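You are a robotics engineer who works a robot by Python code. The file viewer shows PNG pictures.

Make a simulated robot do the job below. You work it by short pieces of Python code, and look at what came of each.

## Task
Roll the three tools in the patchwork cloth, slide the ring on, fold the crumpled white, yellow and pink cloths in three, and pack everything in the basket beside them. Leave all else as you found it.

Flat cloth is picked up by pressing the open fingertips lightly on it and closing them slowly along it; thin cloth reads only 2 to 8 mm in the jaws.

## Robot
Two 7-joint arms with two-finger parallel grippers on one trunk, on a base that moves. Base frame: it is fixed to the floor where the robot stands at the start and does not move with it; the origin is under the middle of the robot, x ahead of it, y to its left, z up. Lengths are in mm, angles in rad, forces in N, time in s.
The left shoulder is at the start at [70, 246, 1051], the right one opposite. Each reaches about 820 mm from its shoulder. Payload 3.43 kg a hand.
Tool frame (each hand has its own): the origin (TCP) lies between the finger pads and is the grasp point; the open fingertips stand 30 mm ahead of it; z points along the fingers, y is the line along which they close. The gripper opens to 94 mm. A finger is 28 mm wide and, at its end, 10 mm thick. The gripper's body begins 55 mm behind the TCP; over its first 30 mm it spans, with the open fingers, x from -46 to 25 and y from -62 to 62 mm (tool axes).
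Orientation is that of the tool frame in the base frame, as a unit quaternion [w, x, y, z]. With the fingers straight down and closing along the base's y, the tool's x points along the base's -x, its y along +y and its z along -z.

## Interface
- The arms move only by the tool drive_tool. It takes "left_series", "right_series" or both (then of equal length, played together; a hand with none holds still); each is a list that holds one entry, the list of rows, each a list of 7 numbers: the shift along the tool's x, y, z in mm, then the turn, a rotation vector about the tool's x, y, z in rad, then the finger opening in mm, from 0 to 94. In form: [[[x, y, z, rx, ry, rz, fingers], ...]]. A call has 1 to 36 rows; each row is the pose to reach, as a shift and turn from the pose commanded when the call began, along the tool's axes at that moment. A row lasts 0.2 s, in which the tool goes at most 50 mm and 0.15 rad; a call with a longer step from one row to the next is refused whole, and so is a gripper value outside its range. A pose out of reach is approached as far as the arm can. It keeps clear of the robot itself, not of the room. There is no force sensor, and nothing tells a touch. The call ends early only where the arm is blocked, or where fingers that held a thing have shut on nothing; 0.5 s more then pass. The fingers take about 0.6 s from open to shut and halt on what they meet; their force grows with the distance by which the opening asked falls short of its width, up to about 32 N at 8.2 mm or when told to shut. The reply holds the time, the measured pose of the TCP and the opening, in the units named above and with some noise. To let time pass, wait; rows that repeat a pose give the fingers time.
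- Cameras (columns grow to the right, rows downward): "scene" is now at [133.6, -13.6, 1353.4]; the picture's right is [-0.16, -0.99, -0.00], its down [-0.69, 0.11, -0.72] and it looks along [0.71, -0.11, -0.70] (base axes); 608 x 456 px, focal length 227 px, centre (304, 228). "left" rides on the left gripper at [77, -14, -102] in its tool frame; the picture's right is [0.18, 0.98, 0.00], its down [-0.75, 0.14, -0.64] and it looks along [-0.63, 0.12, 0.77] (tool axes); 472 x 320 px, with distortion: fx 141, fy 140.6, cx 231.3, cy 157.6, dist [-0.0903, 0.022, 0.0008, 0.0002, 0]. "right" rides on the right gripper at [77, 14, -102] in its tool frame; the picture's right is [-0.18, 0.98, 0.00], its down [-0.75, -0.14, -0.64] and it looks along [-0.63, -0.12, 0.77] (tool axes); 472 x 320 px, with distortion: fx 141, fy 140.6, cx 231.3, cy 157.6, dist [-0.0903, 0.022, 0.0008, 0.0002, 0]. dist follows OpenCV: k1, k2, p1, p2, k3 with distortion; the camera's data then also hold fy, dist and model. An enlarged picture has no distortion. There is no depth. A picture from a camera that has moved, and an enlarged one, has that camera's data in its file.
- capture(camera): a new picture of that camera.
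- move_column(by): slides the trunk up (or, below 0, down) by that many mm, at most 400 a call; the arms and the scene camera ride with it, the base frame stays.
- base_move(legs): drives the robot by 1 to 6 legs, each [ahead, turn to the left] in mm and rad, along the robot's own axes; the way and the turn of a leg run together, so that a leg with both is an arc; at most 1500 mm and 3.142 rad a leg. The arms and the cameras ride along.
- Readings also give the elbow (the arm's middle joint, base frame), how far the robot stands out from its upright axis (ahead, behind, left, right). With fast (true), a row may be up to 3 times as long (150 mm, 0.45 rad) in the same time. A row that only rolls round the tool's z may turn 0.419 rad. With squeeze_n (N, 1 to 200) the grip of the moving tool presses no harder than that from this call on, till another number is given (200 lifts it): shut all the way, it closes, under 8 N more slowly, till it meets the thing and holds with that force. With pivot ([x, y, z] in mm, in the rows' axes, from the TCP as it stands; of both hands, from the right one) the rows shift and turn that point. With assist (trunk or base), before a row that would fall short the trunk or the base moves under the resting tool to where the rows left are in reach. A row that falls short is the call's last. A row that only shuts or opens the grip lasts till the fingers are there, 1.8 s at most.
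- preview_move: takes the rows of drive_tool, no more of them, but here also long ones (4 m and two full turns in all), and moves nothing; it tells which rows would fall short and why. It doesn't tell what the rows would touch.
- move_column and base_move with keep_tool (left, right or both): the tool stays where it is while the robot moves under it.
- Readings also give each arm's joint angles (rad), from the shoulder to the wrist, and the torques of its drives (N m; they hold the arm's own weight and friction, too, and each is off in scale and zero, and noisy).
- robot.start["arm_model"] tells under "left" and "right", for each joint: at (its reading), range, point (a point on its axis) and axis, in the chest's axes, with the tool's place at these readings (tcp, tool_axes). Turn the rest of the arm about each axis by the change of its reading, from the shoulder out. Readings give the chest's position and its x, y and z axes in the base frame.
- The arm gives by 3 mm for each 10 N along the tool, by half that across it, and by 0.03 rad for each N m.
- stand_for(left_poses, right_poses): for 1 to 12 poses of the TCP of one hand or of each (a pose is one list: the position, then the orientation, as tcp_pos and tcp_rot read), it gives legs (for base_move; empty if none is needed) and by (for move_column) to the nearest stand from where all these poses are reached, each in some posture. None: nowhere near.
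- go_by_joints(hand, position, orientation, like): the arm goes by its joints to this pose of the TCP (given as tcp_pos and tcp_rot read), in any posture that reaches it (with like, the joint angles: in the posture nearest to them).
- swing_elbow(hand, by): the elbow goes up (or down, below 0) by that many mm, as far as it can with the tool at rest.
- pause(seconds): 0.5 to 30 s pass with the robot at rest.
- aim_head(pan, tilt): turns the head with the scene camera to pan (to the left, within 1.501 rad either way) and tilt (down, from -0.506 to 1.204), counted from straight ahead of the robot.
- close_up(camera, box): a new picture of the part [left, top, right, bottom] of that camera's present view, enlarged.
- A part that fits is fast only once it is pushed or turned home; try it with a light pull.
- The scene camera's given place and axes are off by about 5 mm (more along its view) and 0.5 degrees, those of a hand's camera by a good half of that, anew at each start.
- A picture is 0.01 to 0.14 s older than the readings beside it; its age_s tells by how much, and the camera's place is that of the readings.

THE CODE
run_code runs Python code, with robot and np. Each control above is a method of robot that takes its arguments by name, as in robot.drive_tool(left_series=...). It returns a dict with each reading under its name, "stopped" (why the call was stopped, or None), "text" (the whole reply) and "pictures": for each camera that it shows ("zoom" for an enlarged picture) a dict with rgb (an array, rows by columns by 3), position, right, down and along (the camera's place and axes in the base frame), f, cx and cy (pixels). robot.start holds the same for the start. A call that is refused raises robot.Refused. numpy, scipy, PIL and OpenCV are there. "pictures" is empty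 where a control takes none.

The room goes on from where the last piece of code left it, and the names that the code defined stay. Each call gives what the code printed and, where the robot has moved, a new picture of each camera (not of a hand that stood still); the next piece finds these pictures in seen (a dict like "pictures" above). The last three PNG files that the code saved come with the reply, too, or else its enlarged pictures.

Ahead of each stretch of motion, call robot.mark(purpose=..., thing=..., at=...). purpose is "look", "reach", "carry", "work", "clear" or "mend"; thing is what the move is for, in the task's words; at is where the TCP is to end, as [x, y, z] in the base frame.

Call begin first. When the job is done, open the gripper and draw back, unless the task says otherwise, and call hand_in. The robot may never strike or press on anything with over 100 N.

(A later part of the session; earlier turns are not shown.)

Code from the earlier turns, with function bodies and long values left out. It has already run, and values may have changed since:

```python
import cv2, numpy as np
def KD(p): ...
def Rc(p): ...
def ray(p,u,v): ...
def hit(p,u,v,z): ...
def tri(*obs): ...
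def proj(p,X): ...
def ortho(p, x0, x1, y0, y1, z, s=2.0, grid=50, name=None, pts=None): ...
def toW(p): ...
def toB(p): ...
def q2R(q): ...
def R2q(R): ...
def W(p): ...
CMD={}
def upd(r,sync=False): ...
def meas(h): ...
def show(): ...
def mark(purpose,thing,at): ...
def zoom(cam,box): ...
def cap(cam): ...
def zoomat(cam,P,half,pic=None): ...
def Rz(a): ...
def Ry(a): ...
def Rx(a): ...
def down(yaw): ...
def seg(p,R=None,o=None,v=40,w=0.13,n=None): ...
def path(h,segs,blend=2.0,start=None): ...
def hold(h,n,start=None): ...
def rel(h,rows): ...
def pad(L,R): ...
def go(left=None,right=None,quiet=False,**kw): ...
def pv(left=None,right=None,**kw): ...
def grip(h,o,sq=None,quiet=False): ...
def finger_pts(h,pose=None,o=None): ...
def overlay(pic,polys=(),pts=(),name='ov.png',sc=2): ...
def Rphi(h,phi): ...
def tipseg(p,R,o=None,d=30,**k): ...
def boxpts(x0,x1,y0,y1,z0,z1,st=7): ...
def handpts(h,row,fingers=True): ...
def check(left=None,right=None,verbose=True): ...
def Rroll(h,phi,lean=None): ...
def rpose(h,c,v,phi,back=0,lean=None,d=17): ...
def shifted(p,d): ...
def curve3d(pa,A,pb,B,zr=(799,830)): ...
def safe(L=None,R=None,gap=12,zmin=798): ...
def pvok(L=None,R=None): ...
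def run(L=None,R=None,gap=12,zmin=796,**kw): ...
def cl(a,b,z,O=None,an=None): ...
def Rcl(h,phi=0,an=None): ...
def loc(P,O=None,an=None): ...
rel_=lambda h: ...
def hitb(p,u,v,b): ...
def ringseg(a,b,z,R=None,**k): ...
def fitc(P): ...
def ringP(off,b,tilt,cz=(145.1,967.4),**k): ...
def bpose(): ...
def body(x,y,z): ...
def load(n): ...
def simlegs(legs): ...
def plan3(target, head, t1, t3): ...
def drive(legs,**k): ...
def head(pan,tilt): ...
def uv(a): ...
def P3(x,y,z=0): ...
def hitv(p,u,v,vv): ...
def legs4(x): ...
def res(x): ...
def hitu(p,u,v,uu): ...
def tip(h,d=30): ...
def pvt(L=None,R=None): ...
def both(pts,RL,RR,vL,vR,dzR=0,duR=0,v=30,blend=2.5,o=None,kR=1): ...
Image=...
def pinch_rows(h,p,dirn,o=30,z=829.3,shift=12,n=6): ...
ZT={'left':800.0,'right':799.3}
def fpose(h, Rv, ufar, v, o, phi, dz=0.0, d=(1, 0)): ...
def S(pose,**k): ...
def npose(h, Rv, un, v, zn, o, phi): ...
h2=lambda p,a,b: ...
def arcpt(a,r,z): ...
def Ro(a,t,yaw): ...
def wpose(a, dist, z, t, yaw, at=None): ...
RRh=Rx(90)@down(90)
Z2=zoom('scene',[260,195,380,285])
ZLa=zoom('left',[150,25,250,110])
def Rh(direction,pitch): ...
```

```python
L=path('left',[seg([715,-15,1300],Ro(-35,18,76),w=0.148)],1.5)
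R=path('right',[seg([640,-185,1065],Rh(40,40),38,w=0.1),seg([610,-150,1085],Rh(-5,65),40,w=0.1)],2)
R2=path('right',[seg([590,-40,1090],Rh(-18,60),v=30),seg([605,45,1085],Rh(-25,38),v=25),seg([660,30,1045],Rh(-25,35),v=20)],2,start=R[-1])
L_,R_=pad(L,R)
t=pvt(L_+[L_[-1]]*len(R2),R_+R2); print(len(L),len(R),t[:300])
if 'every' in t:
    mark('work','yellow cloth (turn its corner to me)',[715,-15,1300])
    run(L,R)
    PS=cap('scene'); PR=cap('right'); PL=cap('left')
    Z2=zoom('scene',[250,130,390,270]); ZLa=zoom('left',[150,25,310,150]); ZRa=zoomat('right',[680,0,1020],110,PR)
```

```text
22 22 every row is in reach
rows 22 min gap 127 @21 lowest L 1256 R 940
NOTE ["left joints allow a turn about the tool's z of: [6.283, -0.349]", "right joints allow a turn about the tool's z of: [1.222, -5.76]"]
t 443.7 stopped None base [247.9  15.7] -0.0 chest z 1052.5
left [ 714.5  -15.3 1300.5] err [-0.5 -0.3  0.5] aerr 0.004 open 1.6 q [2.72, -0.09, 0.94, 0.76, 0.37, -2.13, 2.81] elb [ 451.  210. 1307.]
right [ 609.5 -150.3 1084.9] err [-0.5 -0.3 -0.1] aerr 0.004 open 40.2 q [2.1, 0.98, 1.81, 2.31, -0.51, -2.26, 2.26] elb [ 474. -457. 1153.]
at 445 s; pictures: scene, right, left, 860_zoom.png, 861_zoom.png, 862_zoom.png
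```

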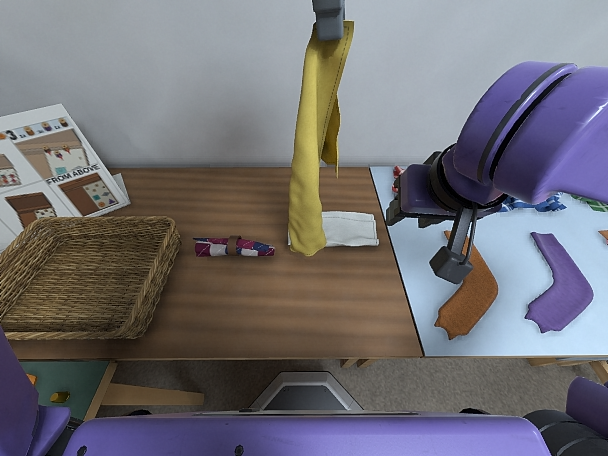

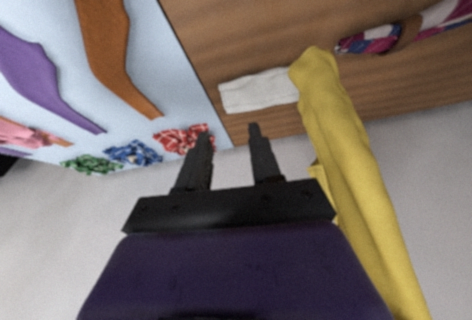

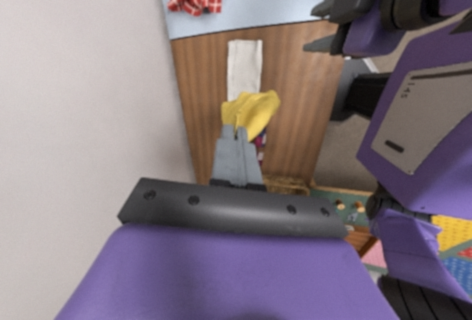

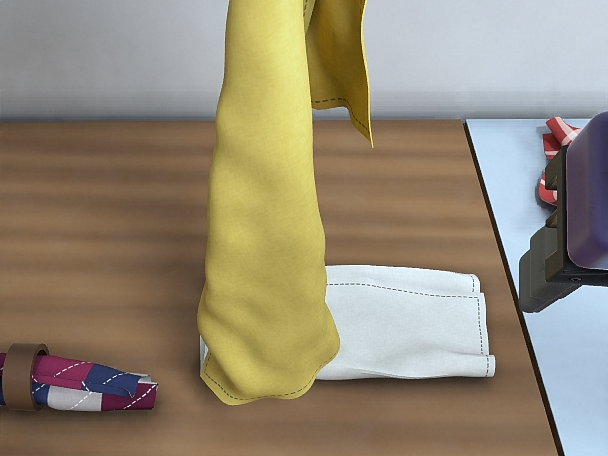

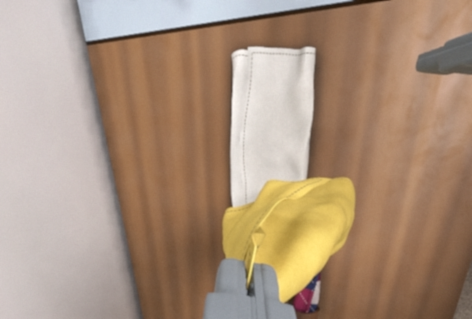

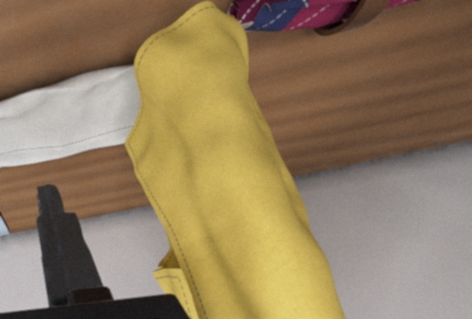

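```python
Z1=zoom('scene',[280,0,380,100]); Z3=zoom('scene',[280,85,380,185]); ZLa=zoom('left',[205,80,295,150])
print(Z1['rgb'].shape)
```

```text
(456, 608, 3)
at 449 s; pictures: 864_zoom.png, 865_zoom.png, 866_zoom.png
```

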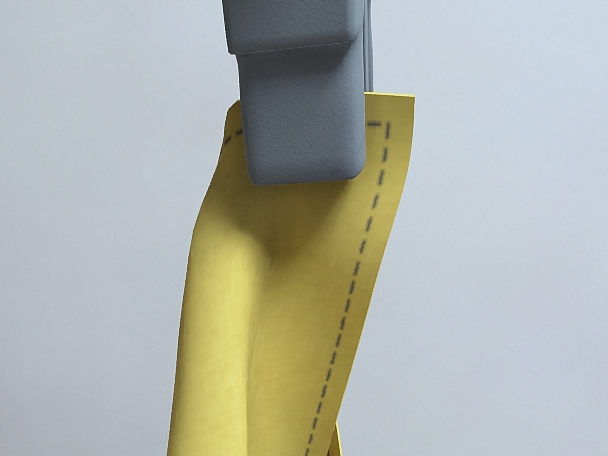

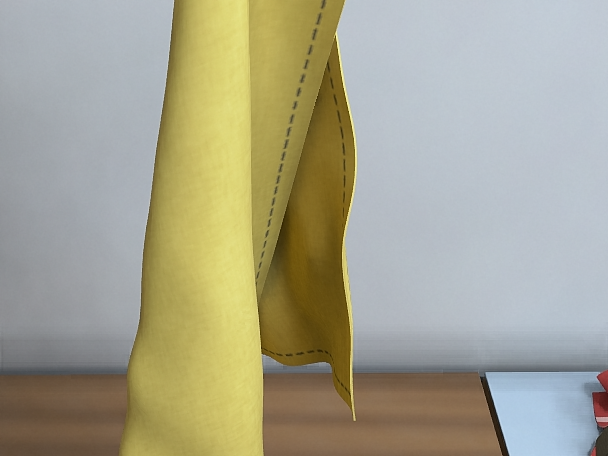

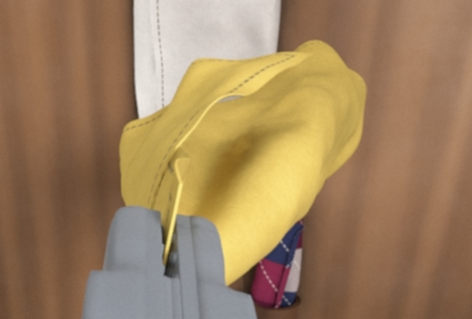

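```python
ZRb=zoom('right',[285,140,355,200])
C1=tri((Z3,354,421),(ZRa,156,272)); print(C1, proj(ZLa,C1[0]), proj(ZRb,C1[0]))
print(tri((Z3,354,421),(ZLa,121,135)),tri((Z3,354,421),(ZLa,183,65)))
```

```text
(array([ 707.6,  -58.2, 1077.6]), array([3., 3.])) [[284.4  36.9]] [[167.1 133.1]]
(array([ 788.1,  -38.2, 1033.2]), array([37.2, 37.2])) (array([ 762.5,  -55.3, 1035.2]), array([12.6, 12.6]))
at 449 s; pictures: 867_zoom.png
```

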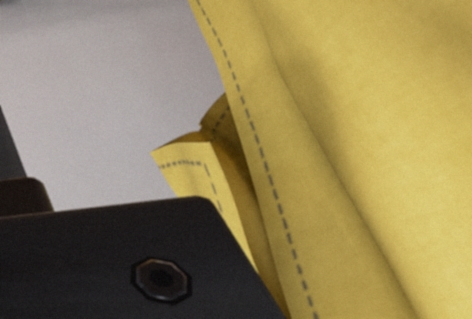

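```python
C1=tri((Z3,354,421),(ZRb,210,141)); print(C1, proj(ZLa,C1[0]))
print(tri((Z3,354,421),(ZRb,210,141),(ZLa,308,47)))
print(tri((Z3,333,378),(ZRb,151,152)))
for q in [(350,300),(343,245),(355,170),(338,40)]:
    pts=np.array([hitu(Z3,*q,u) for u in (670,690,710,730)])
    print(q,[tuple(a) for a in np.c_[pts.round(),proj(ZLa,pts).round()].astype(int).tolist()])
```

```text
(array([ 693.5,  -53.6, 1086.1]), array([0.1, 0.1])) [[313.2  48.2]]
(array([ 695.4,  -53.6, 1085.2]), array([0.5, 0.8, 0.7]))
(array([ 742.1,  -52.6, 1071.2]), array([1.4, 1.4]))
(350, 300) [(670, -41, 1154, 367, 97), (690, -45, 1141, 314, 83), (710, -49, 1128, 267, 70), (730, -52, 1115, 225, 59)]
(343, 245) [(670, -37, 1173, 367, 118), (690, -40, 1161, 311, 103), (710, -43, 1150, 260, 90), (730, -47, 1138, 215, 78)]
(355, 170) [(670, -37, 1196, 370, 128), (690, -41, 1186, 307, 112), (710, -44, 1176, 252, 97), (730, -48, 1166, 202, 84)]
(338, 40) [(670, -28, 1231, 369, 185), (690, -31, 1223, 298, 167), (710, -34, 1216, 234, 150), (730, -37, 1208, 177, 135)]
at 449 s; pictures: none, as the robot has not moved
```

```python
RG=Rh(30,24); f=RG[:,2]; ey=RG[:,1]; ex=RG[:,0]; print(f,ey,ex)
C1=np.array([694.5,-53.6,1086])
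lat=np.array([-0.5,0.866,0])
PG=C1-ex*11-lat*5+f*(20-30)
print(PG)
mark('reach','yellow cloth (second corner)',PG)
R=path('right',[seg(PG-f*55+[0,-15,0],Rh(24,36),40,w=0.12),seg(PG-f*26,RG,v=14)],1.5)
R2=path('right',[seg(PG,RG,v=10)],1,start=R[-1])
t=pvt(None,R+R2); print(t[:250])
if 'every' in t:
    run(None,R)
    PS=cap('scene'); PR=cap('right'); Z3=zoomat('scene',C1,40,PS); ZRa=zoomat('right',C1,55,PR)
    print(proj(Z3,C1),proj(ZRa,C1))
```

```text
[ 0.8  0.5 -0.4] [-0.5  0.9  0. ] [-0.4 -0.2 -0.9]
[ 693.   -60.3 1100.1]
every row is in reach
rows 11 min gap 129 @0 lowest L 1267 R 1053
NOTE ["right joints allow a turn about the tool's z of: [1.571, -4.363]"]
t 452.1 stopped None base [247.9  15.7] -0.0 chest z 1053.3
left [ 714.3  -15.3 1300.4] err [-0.7 -0.3  0.4] aerr 0.004 open 1.6 q [2.7, -0.07, 0.98, 0.77, 0.33, -2.13, 2.82] elb [ 455.  213. 1306.]
right [ 671.4  -72.3 1111.4] err [-1.  -0.1  0.7] aerr 0.008 open 40.2 q [1.54, 1.03, 2.16, 2.5, -1.65, -1.49, 1.45] elb [ 487. -469. 1065.]
[[302.4 230.5]] [[236.6 164.5]]
at 453 s; pictures: scene, right, 873_zoom.png, 874_zoom.png
```

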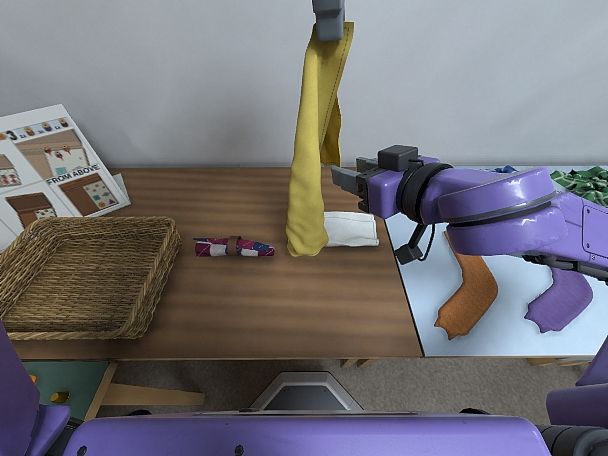

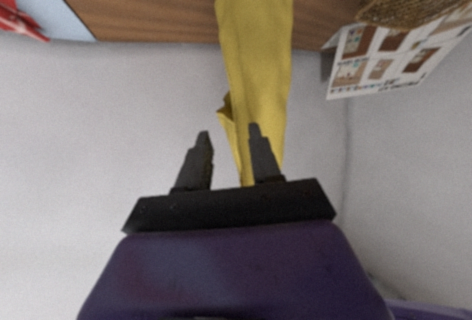

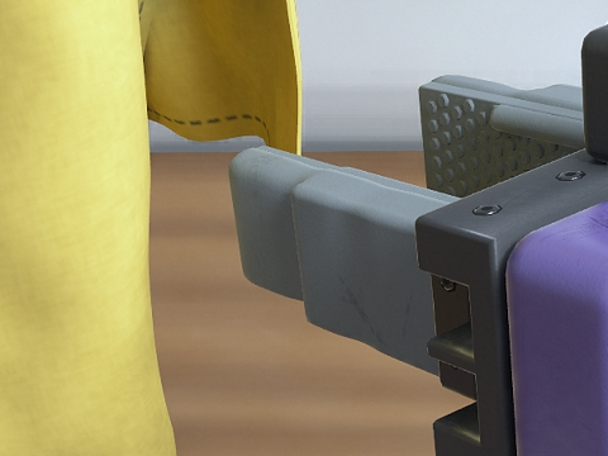

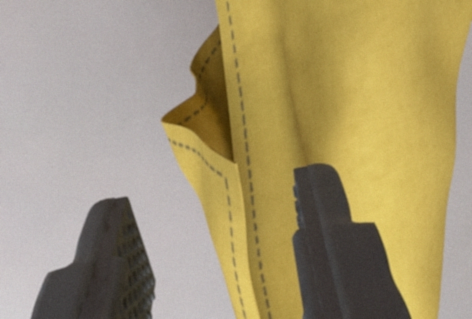

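```python
R=path('right',[seg(PG,RG,32,v=9)],1)
run(None,R,quiet=True)
PS=cap('scene'); PR=cap('right'); Z3=zoomat('scene',C1,35,PS); ZRa=zoomat('right',C1+f*10,45,PR)
```

```text
rows 4 min gap 122 @3 lowest L 1267 R 1043
NOTE ["right joints allow a turn about the tool's z of: [1.571, -4.363]"]
at 454 s; pictures: scene, right, 880_zoom.png, 881_zoom.png
```

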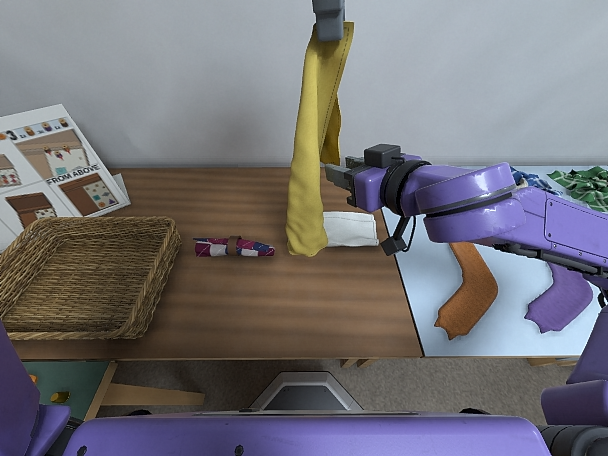

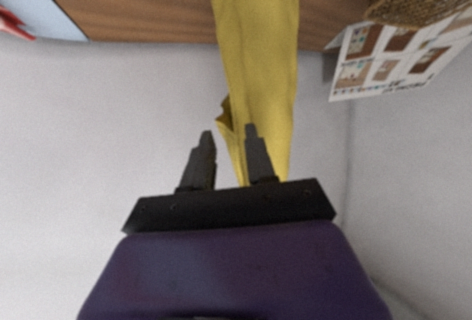

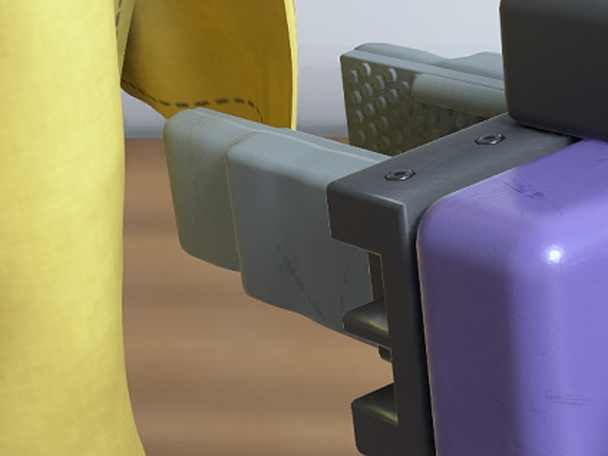

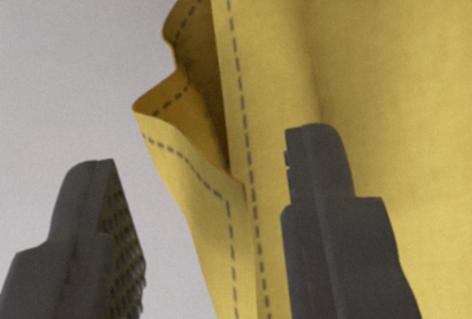

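```python
print(proj(ZRa,C1))
R=path('right',[seg(PG+f*1,RG,0,n=4)],0.5)
run(None,R,squeeze_n=25)
PS=cap('scene'); PR=cap('right'); Z3=zoomat('scene',C1,35,PS); ZRa=zoomat('right',C1+f*10,45,PR)
```

```text
[[235.1 189.3]]
rows 5 min gap 121 @4 lowest L 1267 R 1042
NOTE ["right joints allow a turn about the tool's z of: [1.571, -4.363]"]
t 455.3 stopped None base [247.9  15.7] -0.0 chest z 1053.3
left [ 714.3  -15.4 1300.4] err [-0.7 -0.4  0.4] aerr 0.004 open 1.6 q [2.7, -0.07, 0.98, 0.77, 0.33, -2.13, 2.82] elb [ 455.  213. 1306.]
right [ 692.7  -60.2 1100.3] err [-1.1 -0.4  0.6] aerr 0.007 open 1.8 q [1.52, 0.97, 2.1, 2.45, -1.74, -1.47, 1.44] elb [ 502. -458. 1059.]
at 456 s; pictures: scene, right, 887_zoom.png, 888_zoom.png
```

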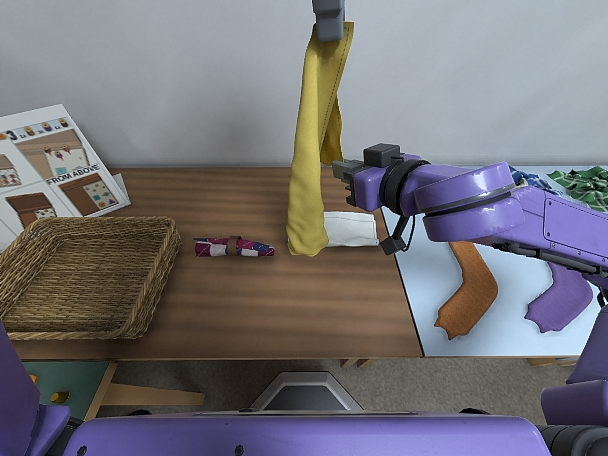

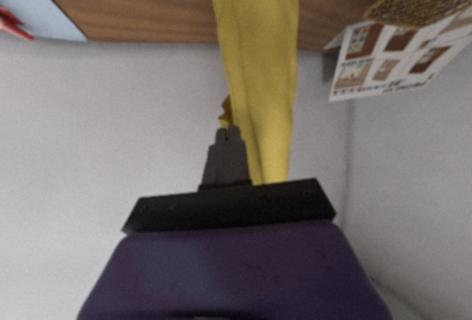

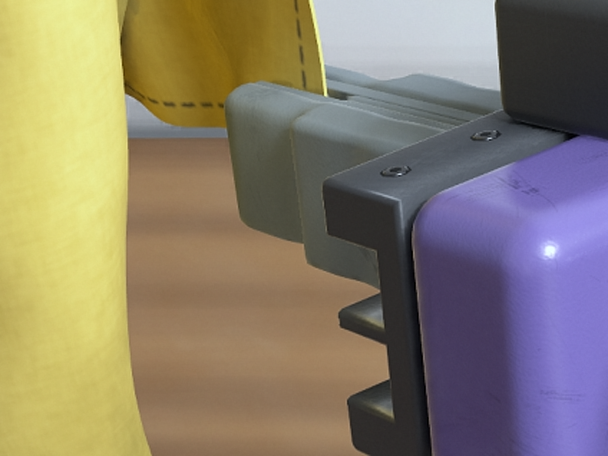

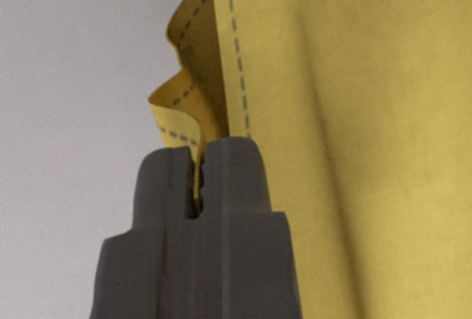

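```python
mark('work','yellow cloth (spread open)',[640,31,1232])
L=path('left',[tipseg([690,0,1245],Ro(-35,10,-5),w=0.148),tipseg([640,31,1202],down(-90),w=0.148)],1.5)
n=len(L)
R=path('right',[tipseg([690,-100,1110],Rh(62,40),n=(n-1.5)*0.4),tipseg([655,-155,1165],Rh(84,68),n=(n-1.5)*0.36),tipseg([640,-174,1202],Rh(90,84),n=(n-1.5)*0.22)],1.5)
L,R=pad(L,R)
print([round(np.linalg.norm((a[0]+a[1][:,2]*22)-(b[0]+b[1][:,2]*22))) for a,b in zip(L,R)])
t=pvt(L,R); print(t[:250]); check(L,R)
if 'every' in t:
    run(L,R)
    PS=cap('scene'); PL=cap('left'); PR=cap('right'); Z1=zoom('scene',[250,95,520,298])
```

```text
[190, 186, 183, 180, 178, 176, 175, 175, 175, 173, 171, 170, 171, 173, 176, 180, 185, 188, 193, 198, 204, 206]
every row is in reach
rows 22 min gap 111 @14 lowest L 1202 R 1045
rows 22 min gap 111 @14 lowest L 1202 R 1045
NOTE ["left joints allow a turn about the tool's z of: [3.84, -2.967]", "right joints allow a turn about the tool's z of: [2.967, -3.665]"]
t 460.6 stopped None base [247.9  15.7] -0.0 chest z 1053.5
left [ 639.1   31.  1232.3] err [-0.9 -0.   0.3] aerr 0.000 open 1.6 q [2.48, 0.24, 1.49, 1.26, 0.27, -2.53, 0.59] elb [ 498.  300. 1280.]
right [ 639.2 -177.5 1232.1] err [-0.8 -0.4  0.3] aerr 0.007 open 1.8 q [2.48, 0.76, 1.49, 1.54, 0.36, -2.7, 0.57] elb [ 459. -411. 1235.]
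at 462 s; pictures: scene, right, left, 896_zoom.png
```

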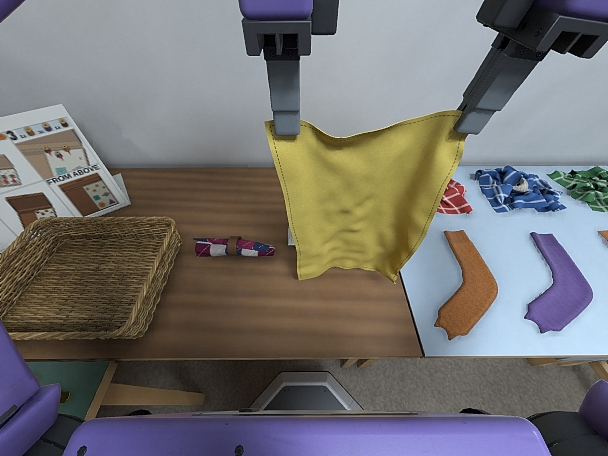

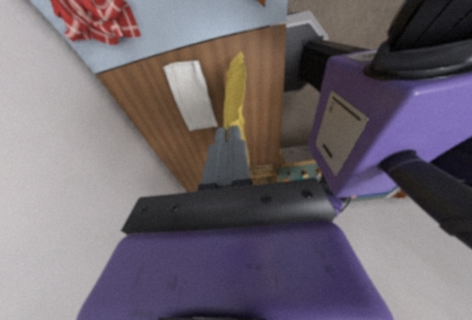

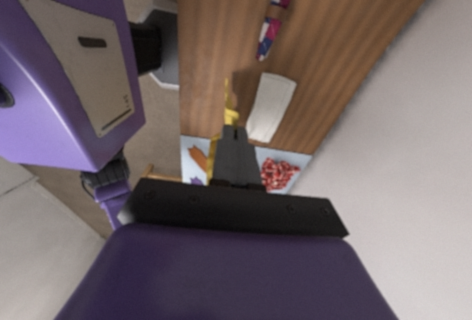

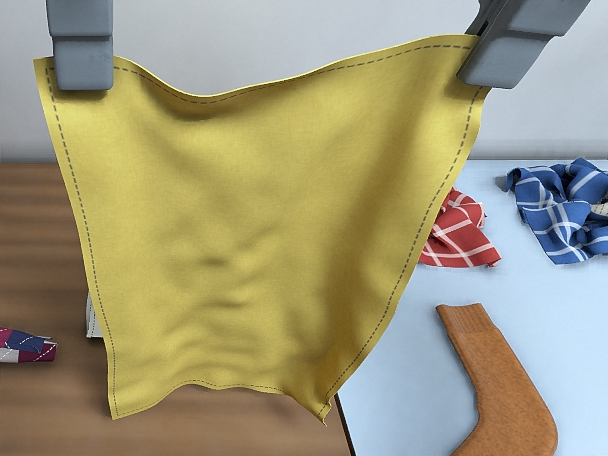

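```python
print('top',[hitu(Z1,a,b,639).round() for a,b in [(34,60),(115,56),(200,94),(300,78),(400,46),(475,36),(490,88)]])
ZLa=zoom('left',[195,65,265,125]); ZRa=zoom('right',[200,42,280,132]); Z2=zoom('scene',[285,235,415,300])
print('edge',[hit(PS,a,b,800).round(1) for a,b in [(150,359),(300,358),(420,357)]])
Z3=zoom('scene',[230,330,430,400])
```

```text
top [array([ 639.,   58., 1214.]), array([ 639.,   15., 1216.]), array([ 639.,  -31., 1195.]), array([ 639.,  -84., 1204.]), array([ 639., -131., 1221.]), array([ 639., -167., 1226.]), array([ 639., -190., 1198.])]
edge [array([456.9, 336.2, 800. ]), array([457.7,  20.8, 800. ]), array([ 458.7, -232.7,  800. ])]
at 463 s; pictures: 899_zoom.png, 900_zoom.png, 901_zoom.png
```

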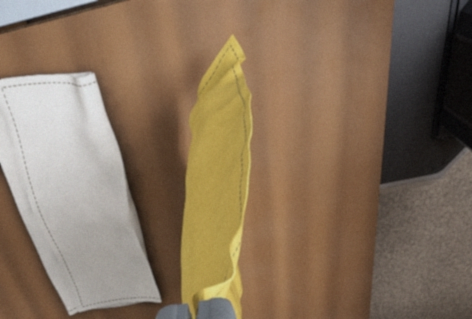

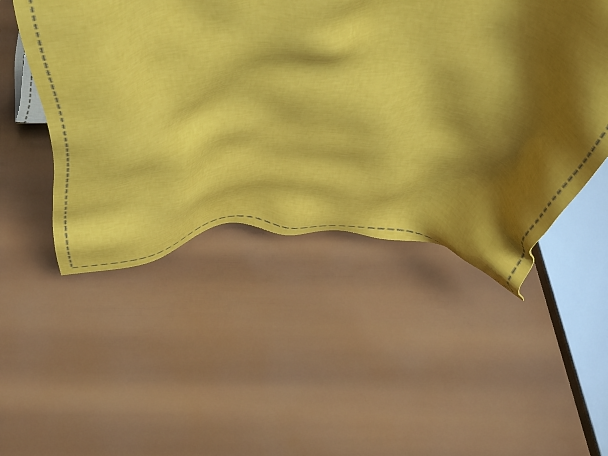

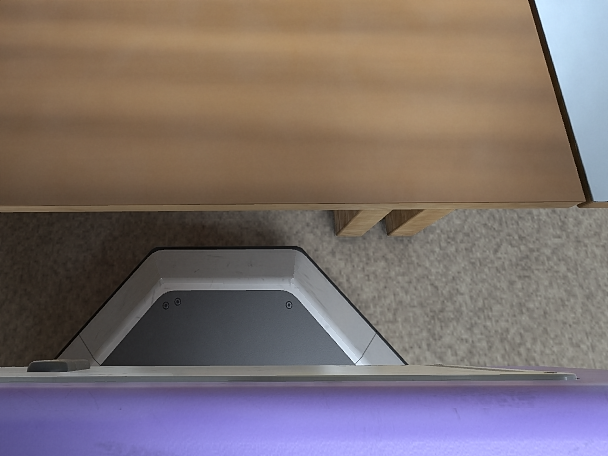

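```python
print(tri((Z2,523,299),(ZRa,233,34)), tri((Z2,61,274),(PL,226,78)))
print([hit(Z3,a,b,800).round(1) for a,b in [(5,206),(300,203.5),(580,201.5)]])
Image.fromarray(ZLa['rgb']).save('z1.png')
```

```text
(array([ 604.6, -202.3,  852.7]), array([2.5, 2.5])) (array([623.1,  24.8, 841.5]), array([1.5, 1.5]))
[array([458.6, 164.9, 800. ]), array([459.4, -39.9, 800. ]), array([ 460. , -234.9,  800. ])]
at 463 s; pictures: z1.png
```

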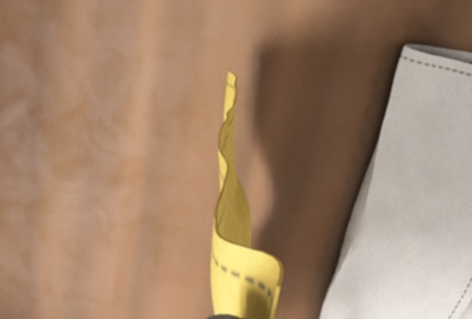

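```python
mark('carry','yellow cloth',[497,0,1342])
drive([[-143,-0.087]])
r=robot.move_column(by=110); o={h:CMD[h][2] for h in CMD}; upd(r,True)
for h in o: CMD[h][2]=o[h]
show()
RLv=down(-90); RRv=Rx(4)@down(90)
L,R=both([(452,1138,0,36),(485,1122,0,20),(620,1015,8,26),(740,895,18,24)],RLv,RRv,31,-186,dzR=-10,blend=2)
print(pvt(L,R)[:300]); check(L,R)
```

```text
t 465.4 stopped None base [104.3  20.5] -5.2 chest z 1053.5
left [ 498.7    3.8 1232.1] err [0. 0. 0.] aerr 0.000 open 1.6 q [2.48, 0.24, 1.49, 1.26, 0.27, -2.54, 0.59] elb [ 379.  283. 1280.]
right [ 480.5 -204.1 1231.8] err [0. 0. 0.] aerr 0.000 open 1.8 q [2.48, 0.76, 1.49, 1.54, 0.36, -2.71, 0.57] elb [ 280. -421. 1235.]
t 467.6 stopped None base [104.3  20.5] -5.2 chest z 1164.1
left [ 498.2    3.9 1341.5] err [0. 0. 0.] aerr 0.000 open 1.6 q [2.48, 0.25, 1.49, 1.27, 0.27, -2.53, 0.59] elb [ 380.  285. 1390.]
right [ 480.  -204.7 1341.6] err [0. 0. 0.] aerr 0.000 open 1.8 q [2.48, 0.76, 1.49, 1.55, 0.35, -2.7, 0.57] elb [ 280. -422. 1345.]
every row is in reach
rows 23 min gap 116 @0 lowest L 892 R 881
at 468 s; pictures: scene, right, left
```

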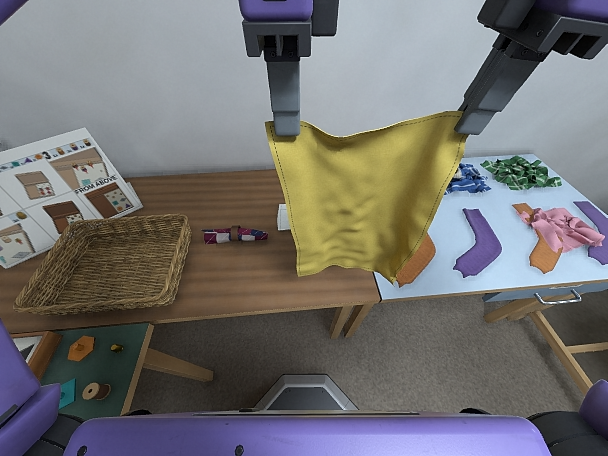

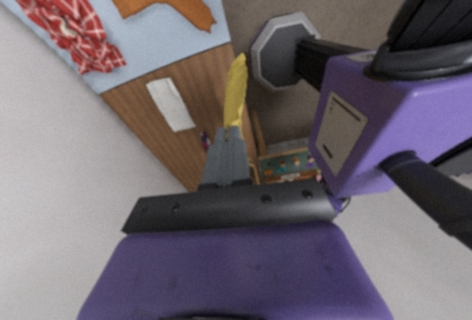

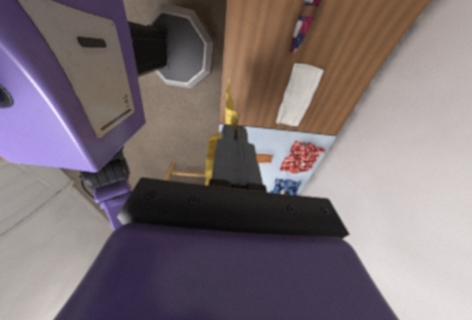

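```python
PK1=zoom('scene',[505,190,608,267])
mark('work','yellow cloth (lay down for first fold)',[731,31,924])
L,R=both([(440,1205,0,36),(440,1140,0,25),(485,1120,0,18),(620,1015,8,26),(740,895,18,24)],RLv,RRv,31,-186,dzR=-10,blend=2)
run(L,R)
PS=cap('scene'); PL=cap('left'); PR=cap('right')
Z1=zoom('scene',[245,200,405,320])
O=ortho(PS,400,800,-260,110,801,s=1.8,name='o1.png'); Image.fromarray(Z1['rgb']).save('z1.png')
```

```text
rows 25 min gap 116 @0 lowest L 892 R 881
NOTE ["left joints allow a turn about the tool's z of: [2.967, -2.967]", "right joints allow a turn about the tool's z of: [3.491, -2.443]"]
t 475.7 stopped None base [104.3  20.5] -5.2 chest z 1163.4
left [730.9  30.7 924.7] err [ 0.2 -0.3  1.2] aerr 0.002 open 1.6 q [1.54, 0.35, 1.45, 1.32, -1.4, -1.53, 0.0] elb [ 484.  305. 1150.]
right [ 730.4 -186.3  914.1] err [-0.4  1.7  0.6] aerr 0.003 open 1.8 q [1.44, 0.58, 1.57, 1.36, -1.41, -1.41, -0.45] elb [ 397. -389. 1129.]
at 477 s; pictures: scene, right, left, o1.png, z1.png
```

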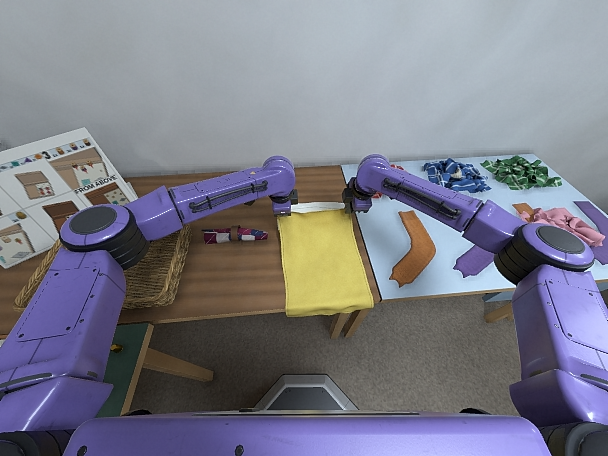

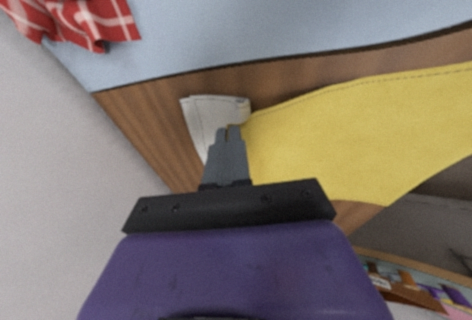

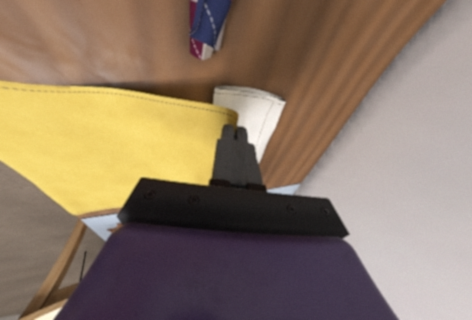

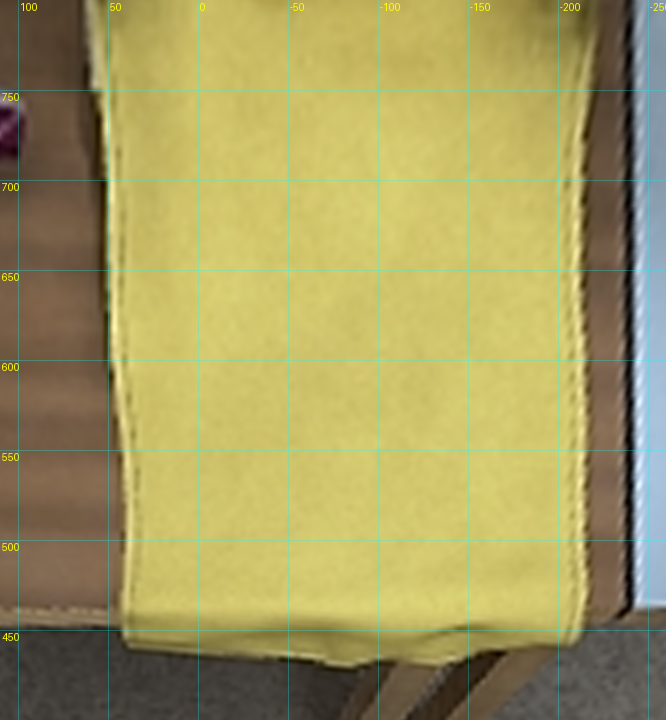

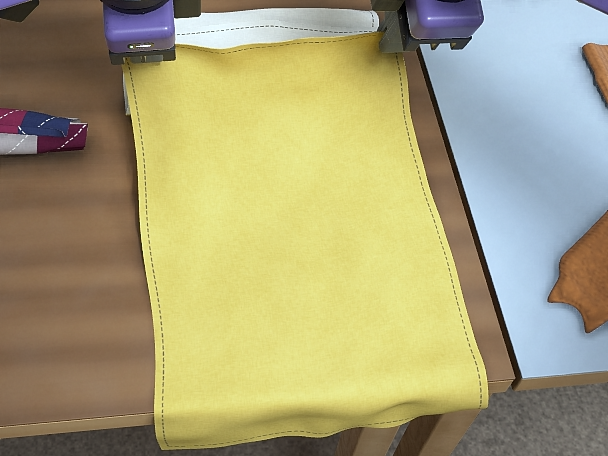

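```python
print([hitu(Z1,a,b,452).round() for a,b in [(160,450),(250,440),(320,437),(410,424),(480,408)]])
L,R=both([(768,895,22,10)],RLv,RRv,32,-186,dzR=-10,blend=1)
run(L,R,quiet=True)
PS=cap('scene'); PL=cap('left'); PR=cap('right')
Z1=zoom('scene',[270,260,390,350])
O=ortho(PS,400,600,-260,110,801,s=2.5,name='o1.png'); Image.fromarray(Z1['rgb']).save('z1.png')
```

```text
[array([452.,  41., 736.]), array([452., -32., 741.]), array([452., -90., 732.]), array([ 452., -163.,  745.]), array([ 452., -215.,  769.])]
rows 4 min gap 120 @0 lowest L 891 R 880
NOTE ["left joints allow a turn about the tool's z of: [2.967, -2.967]", "right joints allow a turn about the tool's z of: [3.491, -2.443]"]
at 479 s; pictures: scene, right, left, o1.png, z1.png
```

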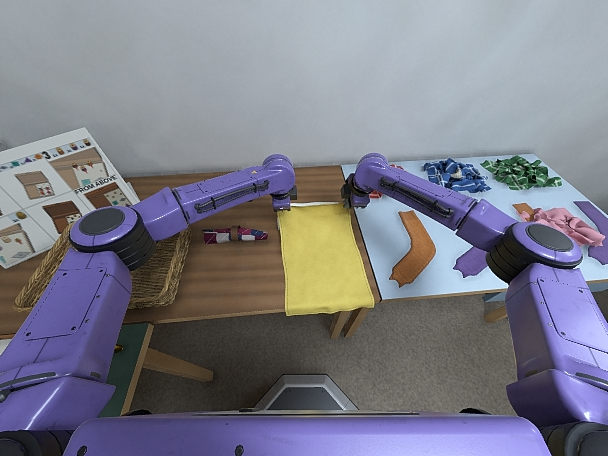

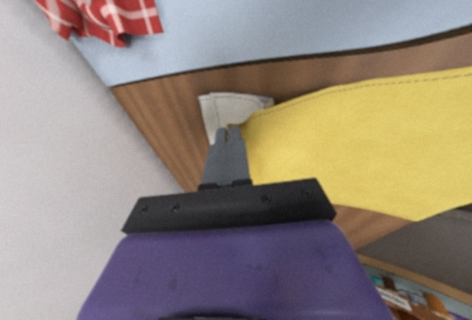

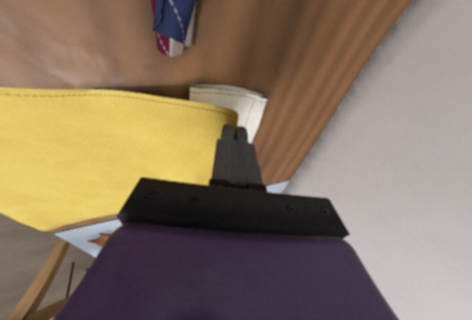

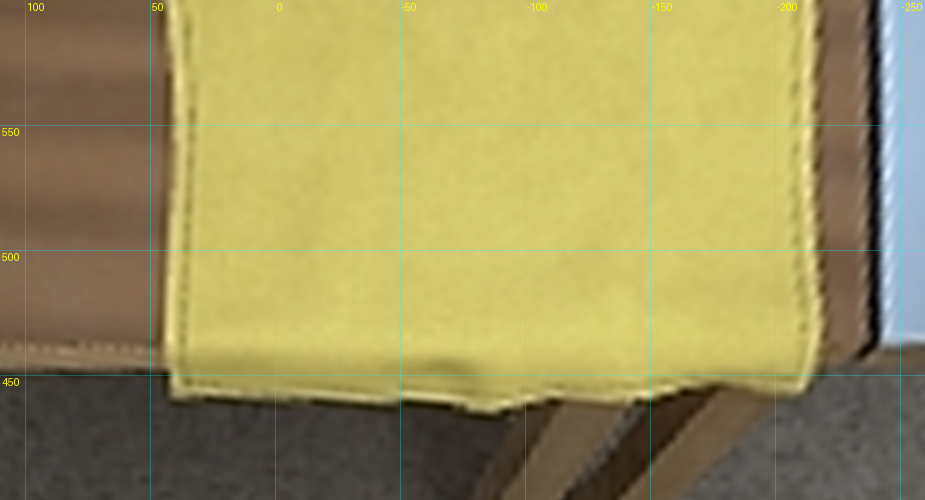

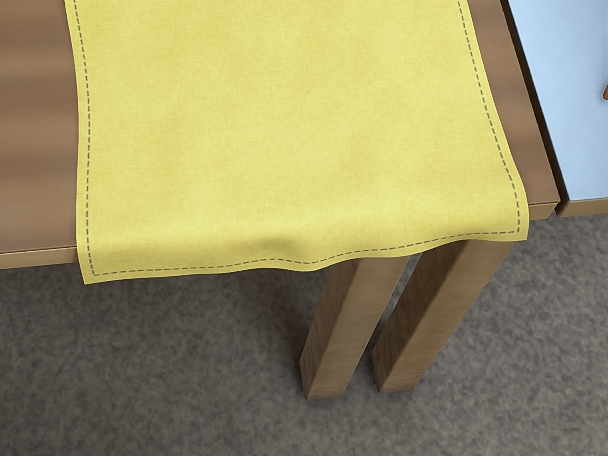

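```python
ZRa=zoom('right',[370,185,472,255]); ZLa=zoom('left',[10,195,120,270])
```

```text
at 479 s; pictures: 921_zoom.png, 922_zoom.png
```

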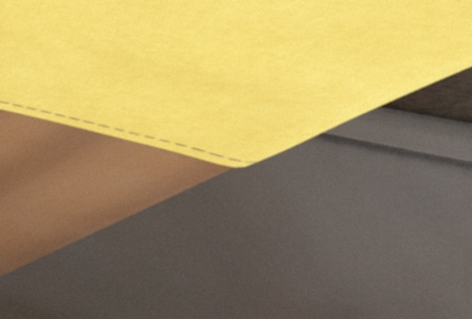

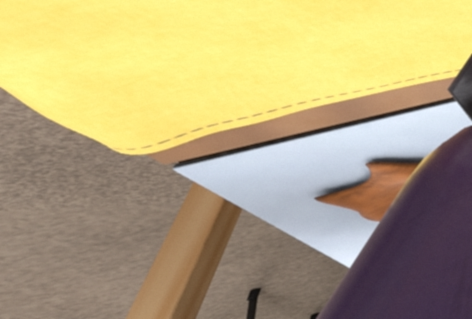

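```python
Za=zoom('scene',[272,290,312,320]); Zb=zoom('scene',[348,283,388,313])
print(hit(Za,304,10,801),hit(Za,304,110,801))
```

```text
[512.1  19.9 801. ] [491.7  21.  801. ]
at 479 s; pictures: 923_zoom.png, 924_zoom.png
```

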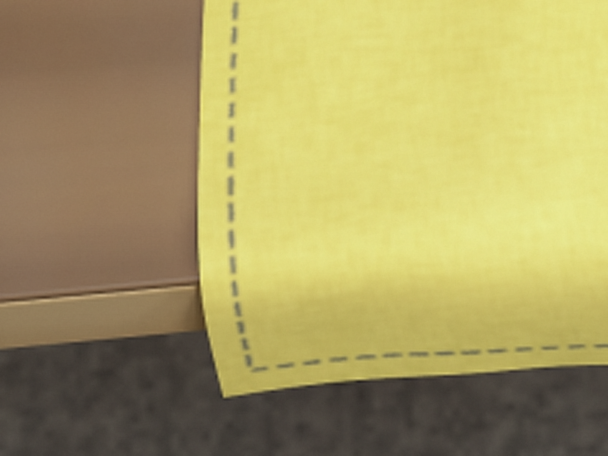

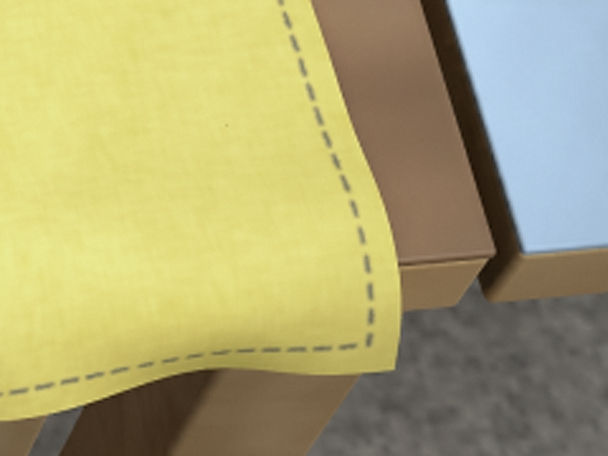

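```python
def two(ptsL,ptsR,RL,RR,vL,vR,blend=1.5,o=None):
    out=[]
    ns=[]; prev=tip('left')[[0,2]]
    for q in ptsL:
        ns.append(max(np.linalg.norm(np.array(q[:2])-prev)/q[3],1)); prev=np.array(q[:2])
    for h,pts,R0,v in (('left',ptsL,RL,vL),('right',ptsR,RR,vR)):
        out.append(path(h,[tipseg([q[0],v,q[1]],Ry(-q[2])@R0,o,n=n,v=48,w=0.145) for q,n in zip(pts,ns)],blend))
    return pad(*out)
mark('work','yellow cloth (first fold)',[581,32,841])
PLs=[(782,895,23,9),(782,895,23,9),(735,892,23,20),(690,878,26,16),(640,843,32,16),(598,816,35,12)]
PRs=[(782,885,23),(782,885,23),(735,882,23),(692,869,26),(646,839,32),(608,817,35)]
L,R=two(PLs,PRs,RLv,RRv,31,-187,blend=1.2)
run(L,R)
PS=cap('scene'); PL=cap('left'); PR=cap('right')
Z1=zoom('scene',[260,220,400,325]); ZLa=zoom('left',[150,85,310,193]); ZRa=zoom('right',[150,85,310,193])
O=ortho(PS,400,800,-260,110,803,s=1.6,name='o1.png'); Image.fromarray(Z1['rgb']).save('z1.png'); Image.fromarray(np.hstack([ZLa['rgb'],ZRa['rgb']])).save('z2.png')
```

```text
rows 18 min gap 121 @11 lowest L 810 R 810
NOTE ["left joints allow a turn about the tool's z of: [4.189, -3.316]", "right joints allow a turn about the tool's z of: [3.142, -4.538]"]
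t 483.1 stopped None base [104.3  20.5] -5.2 chest z 1163.3
left [580.9  30.2 841.4] err [ 0.1 -0.8  0.8] aerr 0.002 open 1.6 q [1.42, 0.48, 1.22, 1.98, -2.02, -1.61, 0.74] elb [ 470.  345. 1114.]
right [ 590.8 -187.9  842.5] err [-0.1  1.2  1. ] aerr 0.003 open 1.8 q [1.23, 0.98, 1.44, 2.08, -2.22, -1.18, 0.06] elb [ 307. -470. 1096.]
at 483 s; pictures: scene, right, left, o1.png, z1.png, z2.png
```

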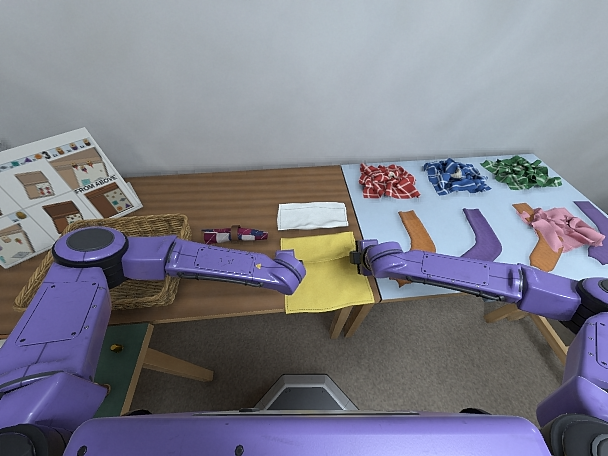

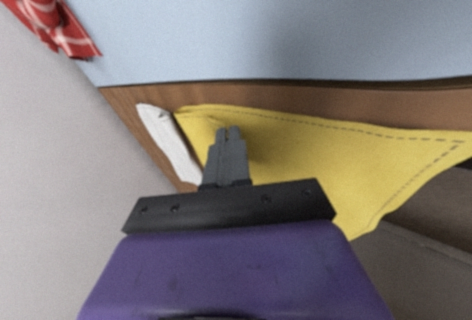

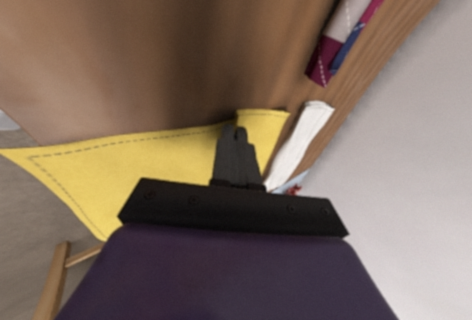

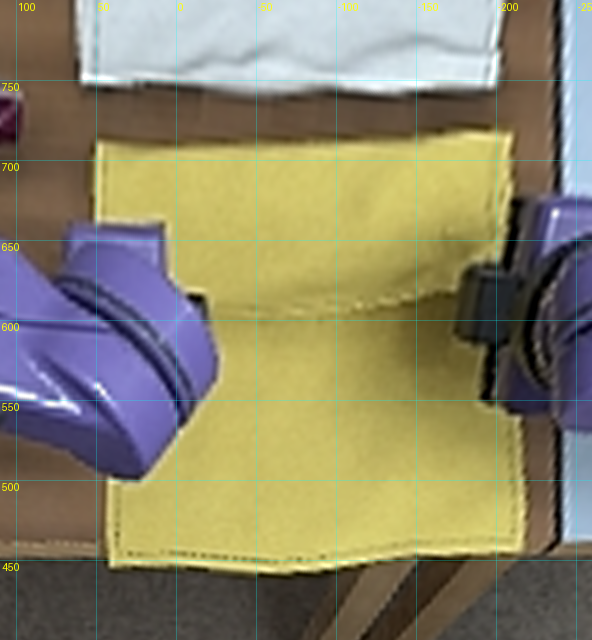

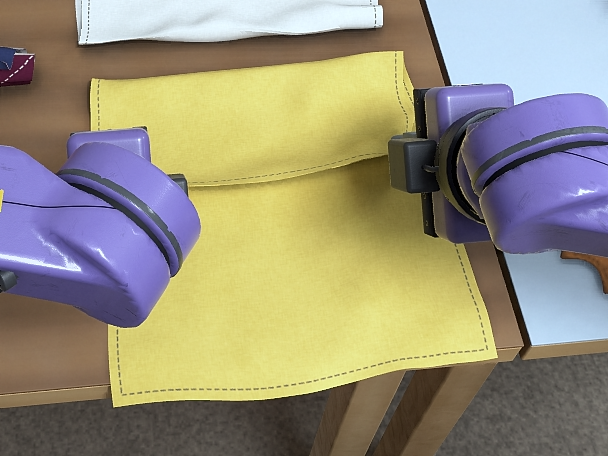

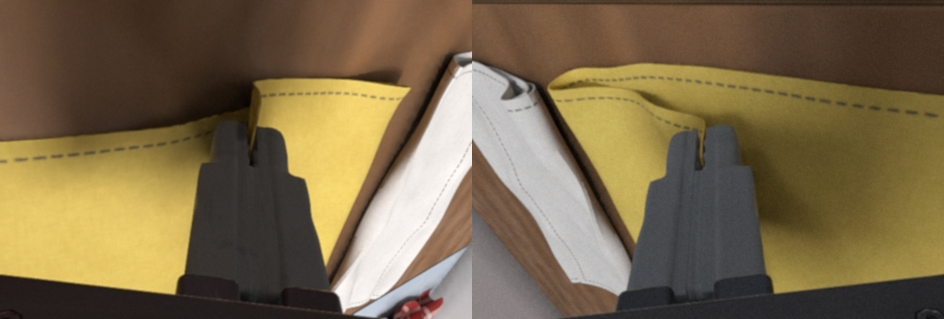

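```python
def gpose(h,Rv,uf,v,zf,o,phi):
    # far finger's inner bottom edge at (uf,v,zf); hand leans by phi
    R=Ry(-phi)@Rv; e=Ry(-phi)@np.array([1.,0,0])
    c=np.array([uf,v,zf+ZT[h]-800.])-e*o/2
    return (c-R[:,2]*30,R,float(o))
RRv=down(90)
mark('clear','yellow cloth',[530,31,865])
RL1=CMD['left'][1]; RR1=CMD['right'][1]
L=path('left',[tipseg([593,31,817],RL1,14,n=2),tipseg([572,31,818],RL1,14,n=2),tipseg([545,30,842],RL1,22,n=1.5)],1)
R=path('right',[tipseg([602,-187,818],RR1,14,n=2),tipseg([576,-187,818],RR1,14,n=2),tipseg([548,-190,842],RR1,22,n=1.5)],1)
L,R=pad(L,R)
L2=path('left',[S(gpose('left',RLv,495,26,838,50,31),n=2.5),S(gpose('left',RLv,481,26,822,52,30),n=1.5)],1,start=L[-1])
R2=path('right',[S(gpose('right',RRv,503,-198,838,50,31),n=2.5),S(gpose('right',RRv,491,-199,822,52,30),n=1.5)],1,start=R[-1])
L3=path('left',[S(gpose('left',RLv,481,26,802,31,30),n=3)],1,start=L2[-1]); R3=path('right',[S(gpose('right',RRv,482,-199,801,31,30),n=3)],1,start=R2[-1])
t=pvt(L+L2+L3,R+R2+R3); print(t[:300])
if 'every' in t:
    run(L,R,quiet=True)
    mark('reach','yellow cloth (near corners)',L2[-1][0])
    run(L2,R2,zmin=780)
    PS=cap('scene'); PL=cap('left'); PR=cap('right')
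    Z1=zoom('scene',[260,220,400,325]); ZLa=zoom('left',[170,80,310,175]); ZRa=zoom('right',[160,80,300,175])
```

```text
every row is in reach
rows 7 min gap 121 @3 lowest L 807 R 807
NOTE ["left joints allow a turn about the tool's z of: [4.189, -3.142]", "right joints allow a turn about the tool's z of: [2.967, -4.538]"]
rows 5 min gap 113 @2 lowest L 791 R 790
NOTE ["left joints allow a turn about the tool's z of: [4.363, -2.967]", "right joints allow a turn about the tool's z of: [2.793, -4.887]"]
t 486.3 stopped None base [104.3  20.5] -5.2 chest z 1162.8
left [442.8  25.3 835.8] err [-0.6 -0.7  0.8] aerr 0.002 open 51.4 q [1.38, 0.39, 1.14, 2.26, -1.87, -1.92, 1.17] elb [ 474.  321. 1097.]
right [ 452.1 -197.7  834.9] err [-1.4  1.3  0.6] aerr 0.004 open 51.4 q [1.12, 1.19, 1.33, 2.48, -2.33, -1.44, 0.3] elb [ 248. -500. 1099.]
at 486 s; pictures: scene, right, left, 942_zoom.png, 943_zoom.png, 944_zoom.png
```

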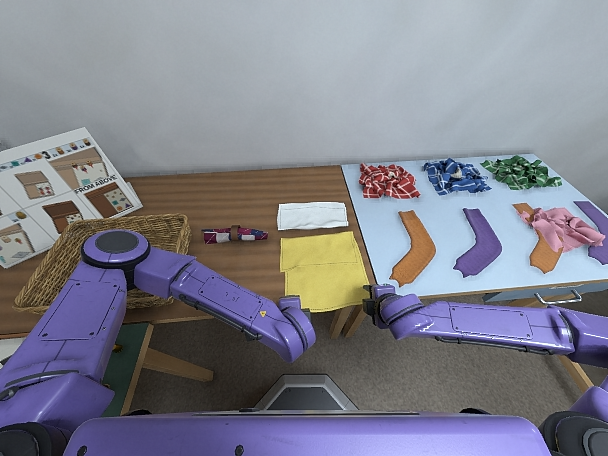

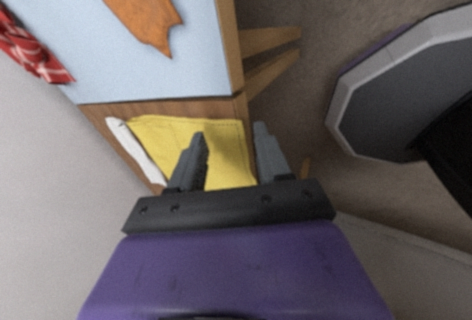

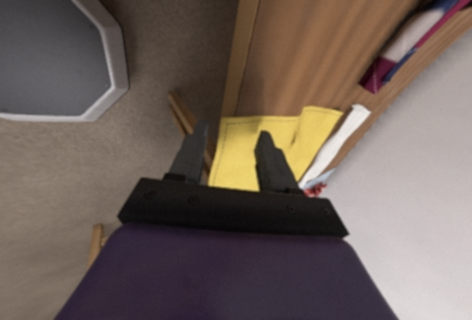

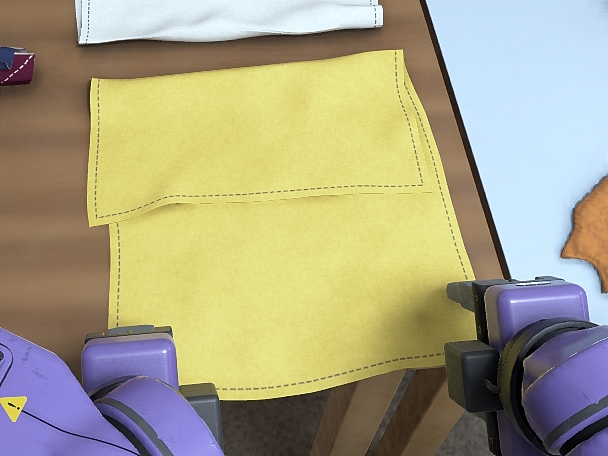

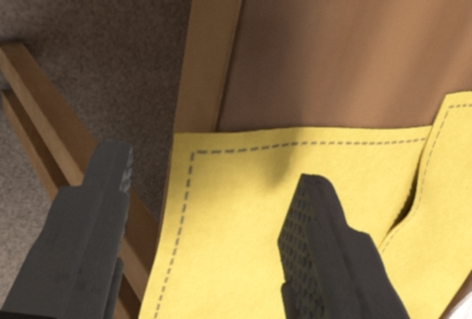

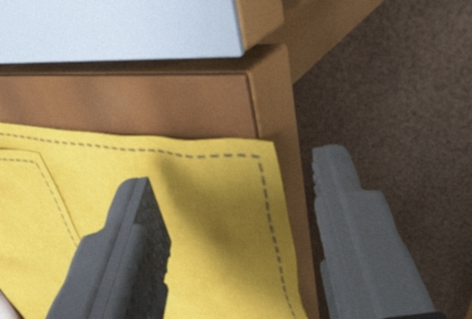

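```python
print('L table',hit(ZLa,217,130,800),'corner',hit(ZLa,174,133,800))
print('R table',hit(ZRa,258,138,800),'corner',hit(ZRa,273,141,801),hit(ZRa,300,280,801))
print(proj(ZLa,finger_pts('left')[0]).round(),proj(ZLa,finger_pts('left')[1]).round())
print(proj(ZRa,finger_pts('right')[0]).round(),proj(ZRa,finger_pts('right')[1]).round())
print([hit(Z1,a,b,804).round() for a,b in [(89,227),(170,203),(300,199),(430,192)]])
```

```text
L table [464.6  41.9 800. ] corner [448.4  41.8 800. ]
R table [ 462.9 -212.2  800. ] corner [ 456.9 -212.1  801. ] [ 454.4 -152.8  801. ]
[[268. 234.]
 [291. 166.]
 [320. 171.]
 [294. 238.]] [[126. 213.]
 [132. 139.]
 [100. 133.]
 [ 97. 208.]]
[[322. 213.]
 [315. 138.]
 [348. 132.]
 [351. 208.]] [[179. 235.]
 [155. 166.]
 [125. 171.]
 [152. 239.]]
[array([575.,  53., 804.]), array([589.,  -8., 804.]), array([ 584., -104.,  804.]), array([ 581., -202.,  804.])]
at 486 s; pictures: none, as the robot has not moved
```

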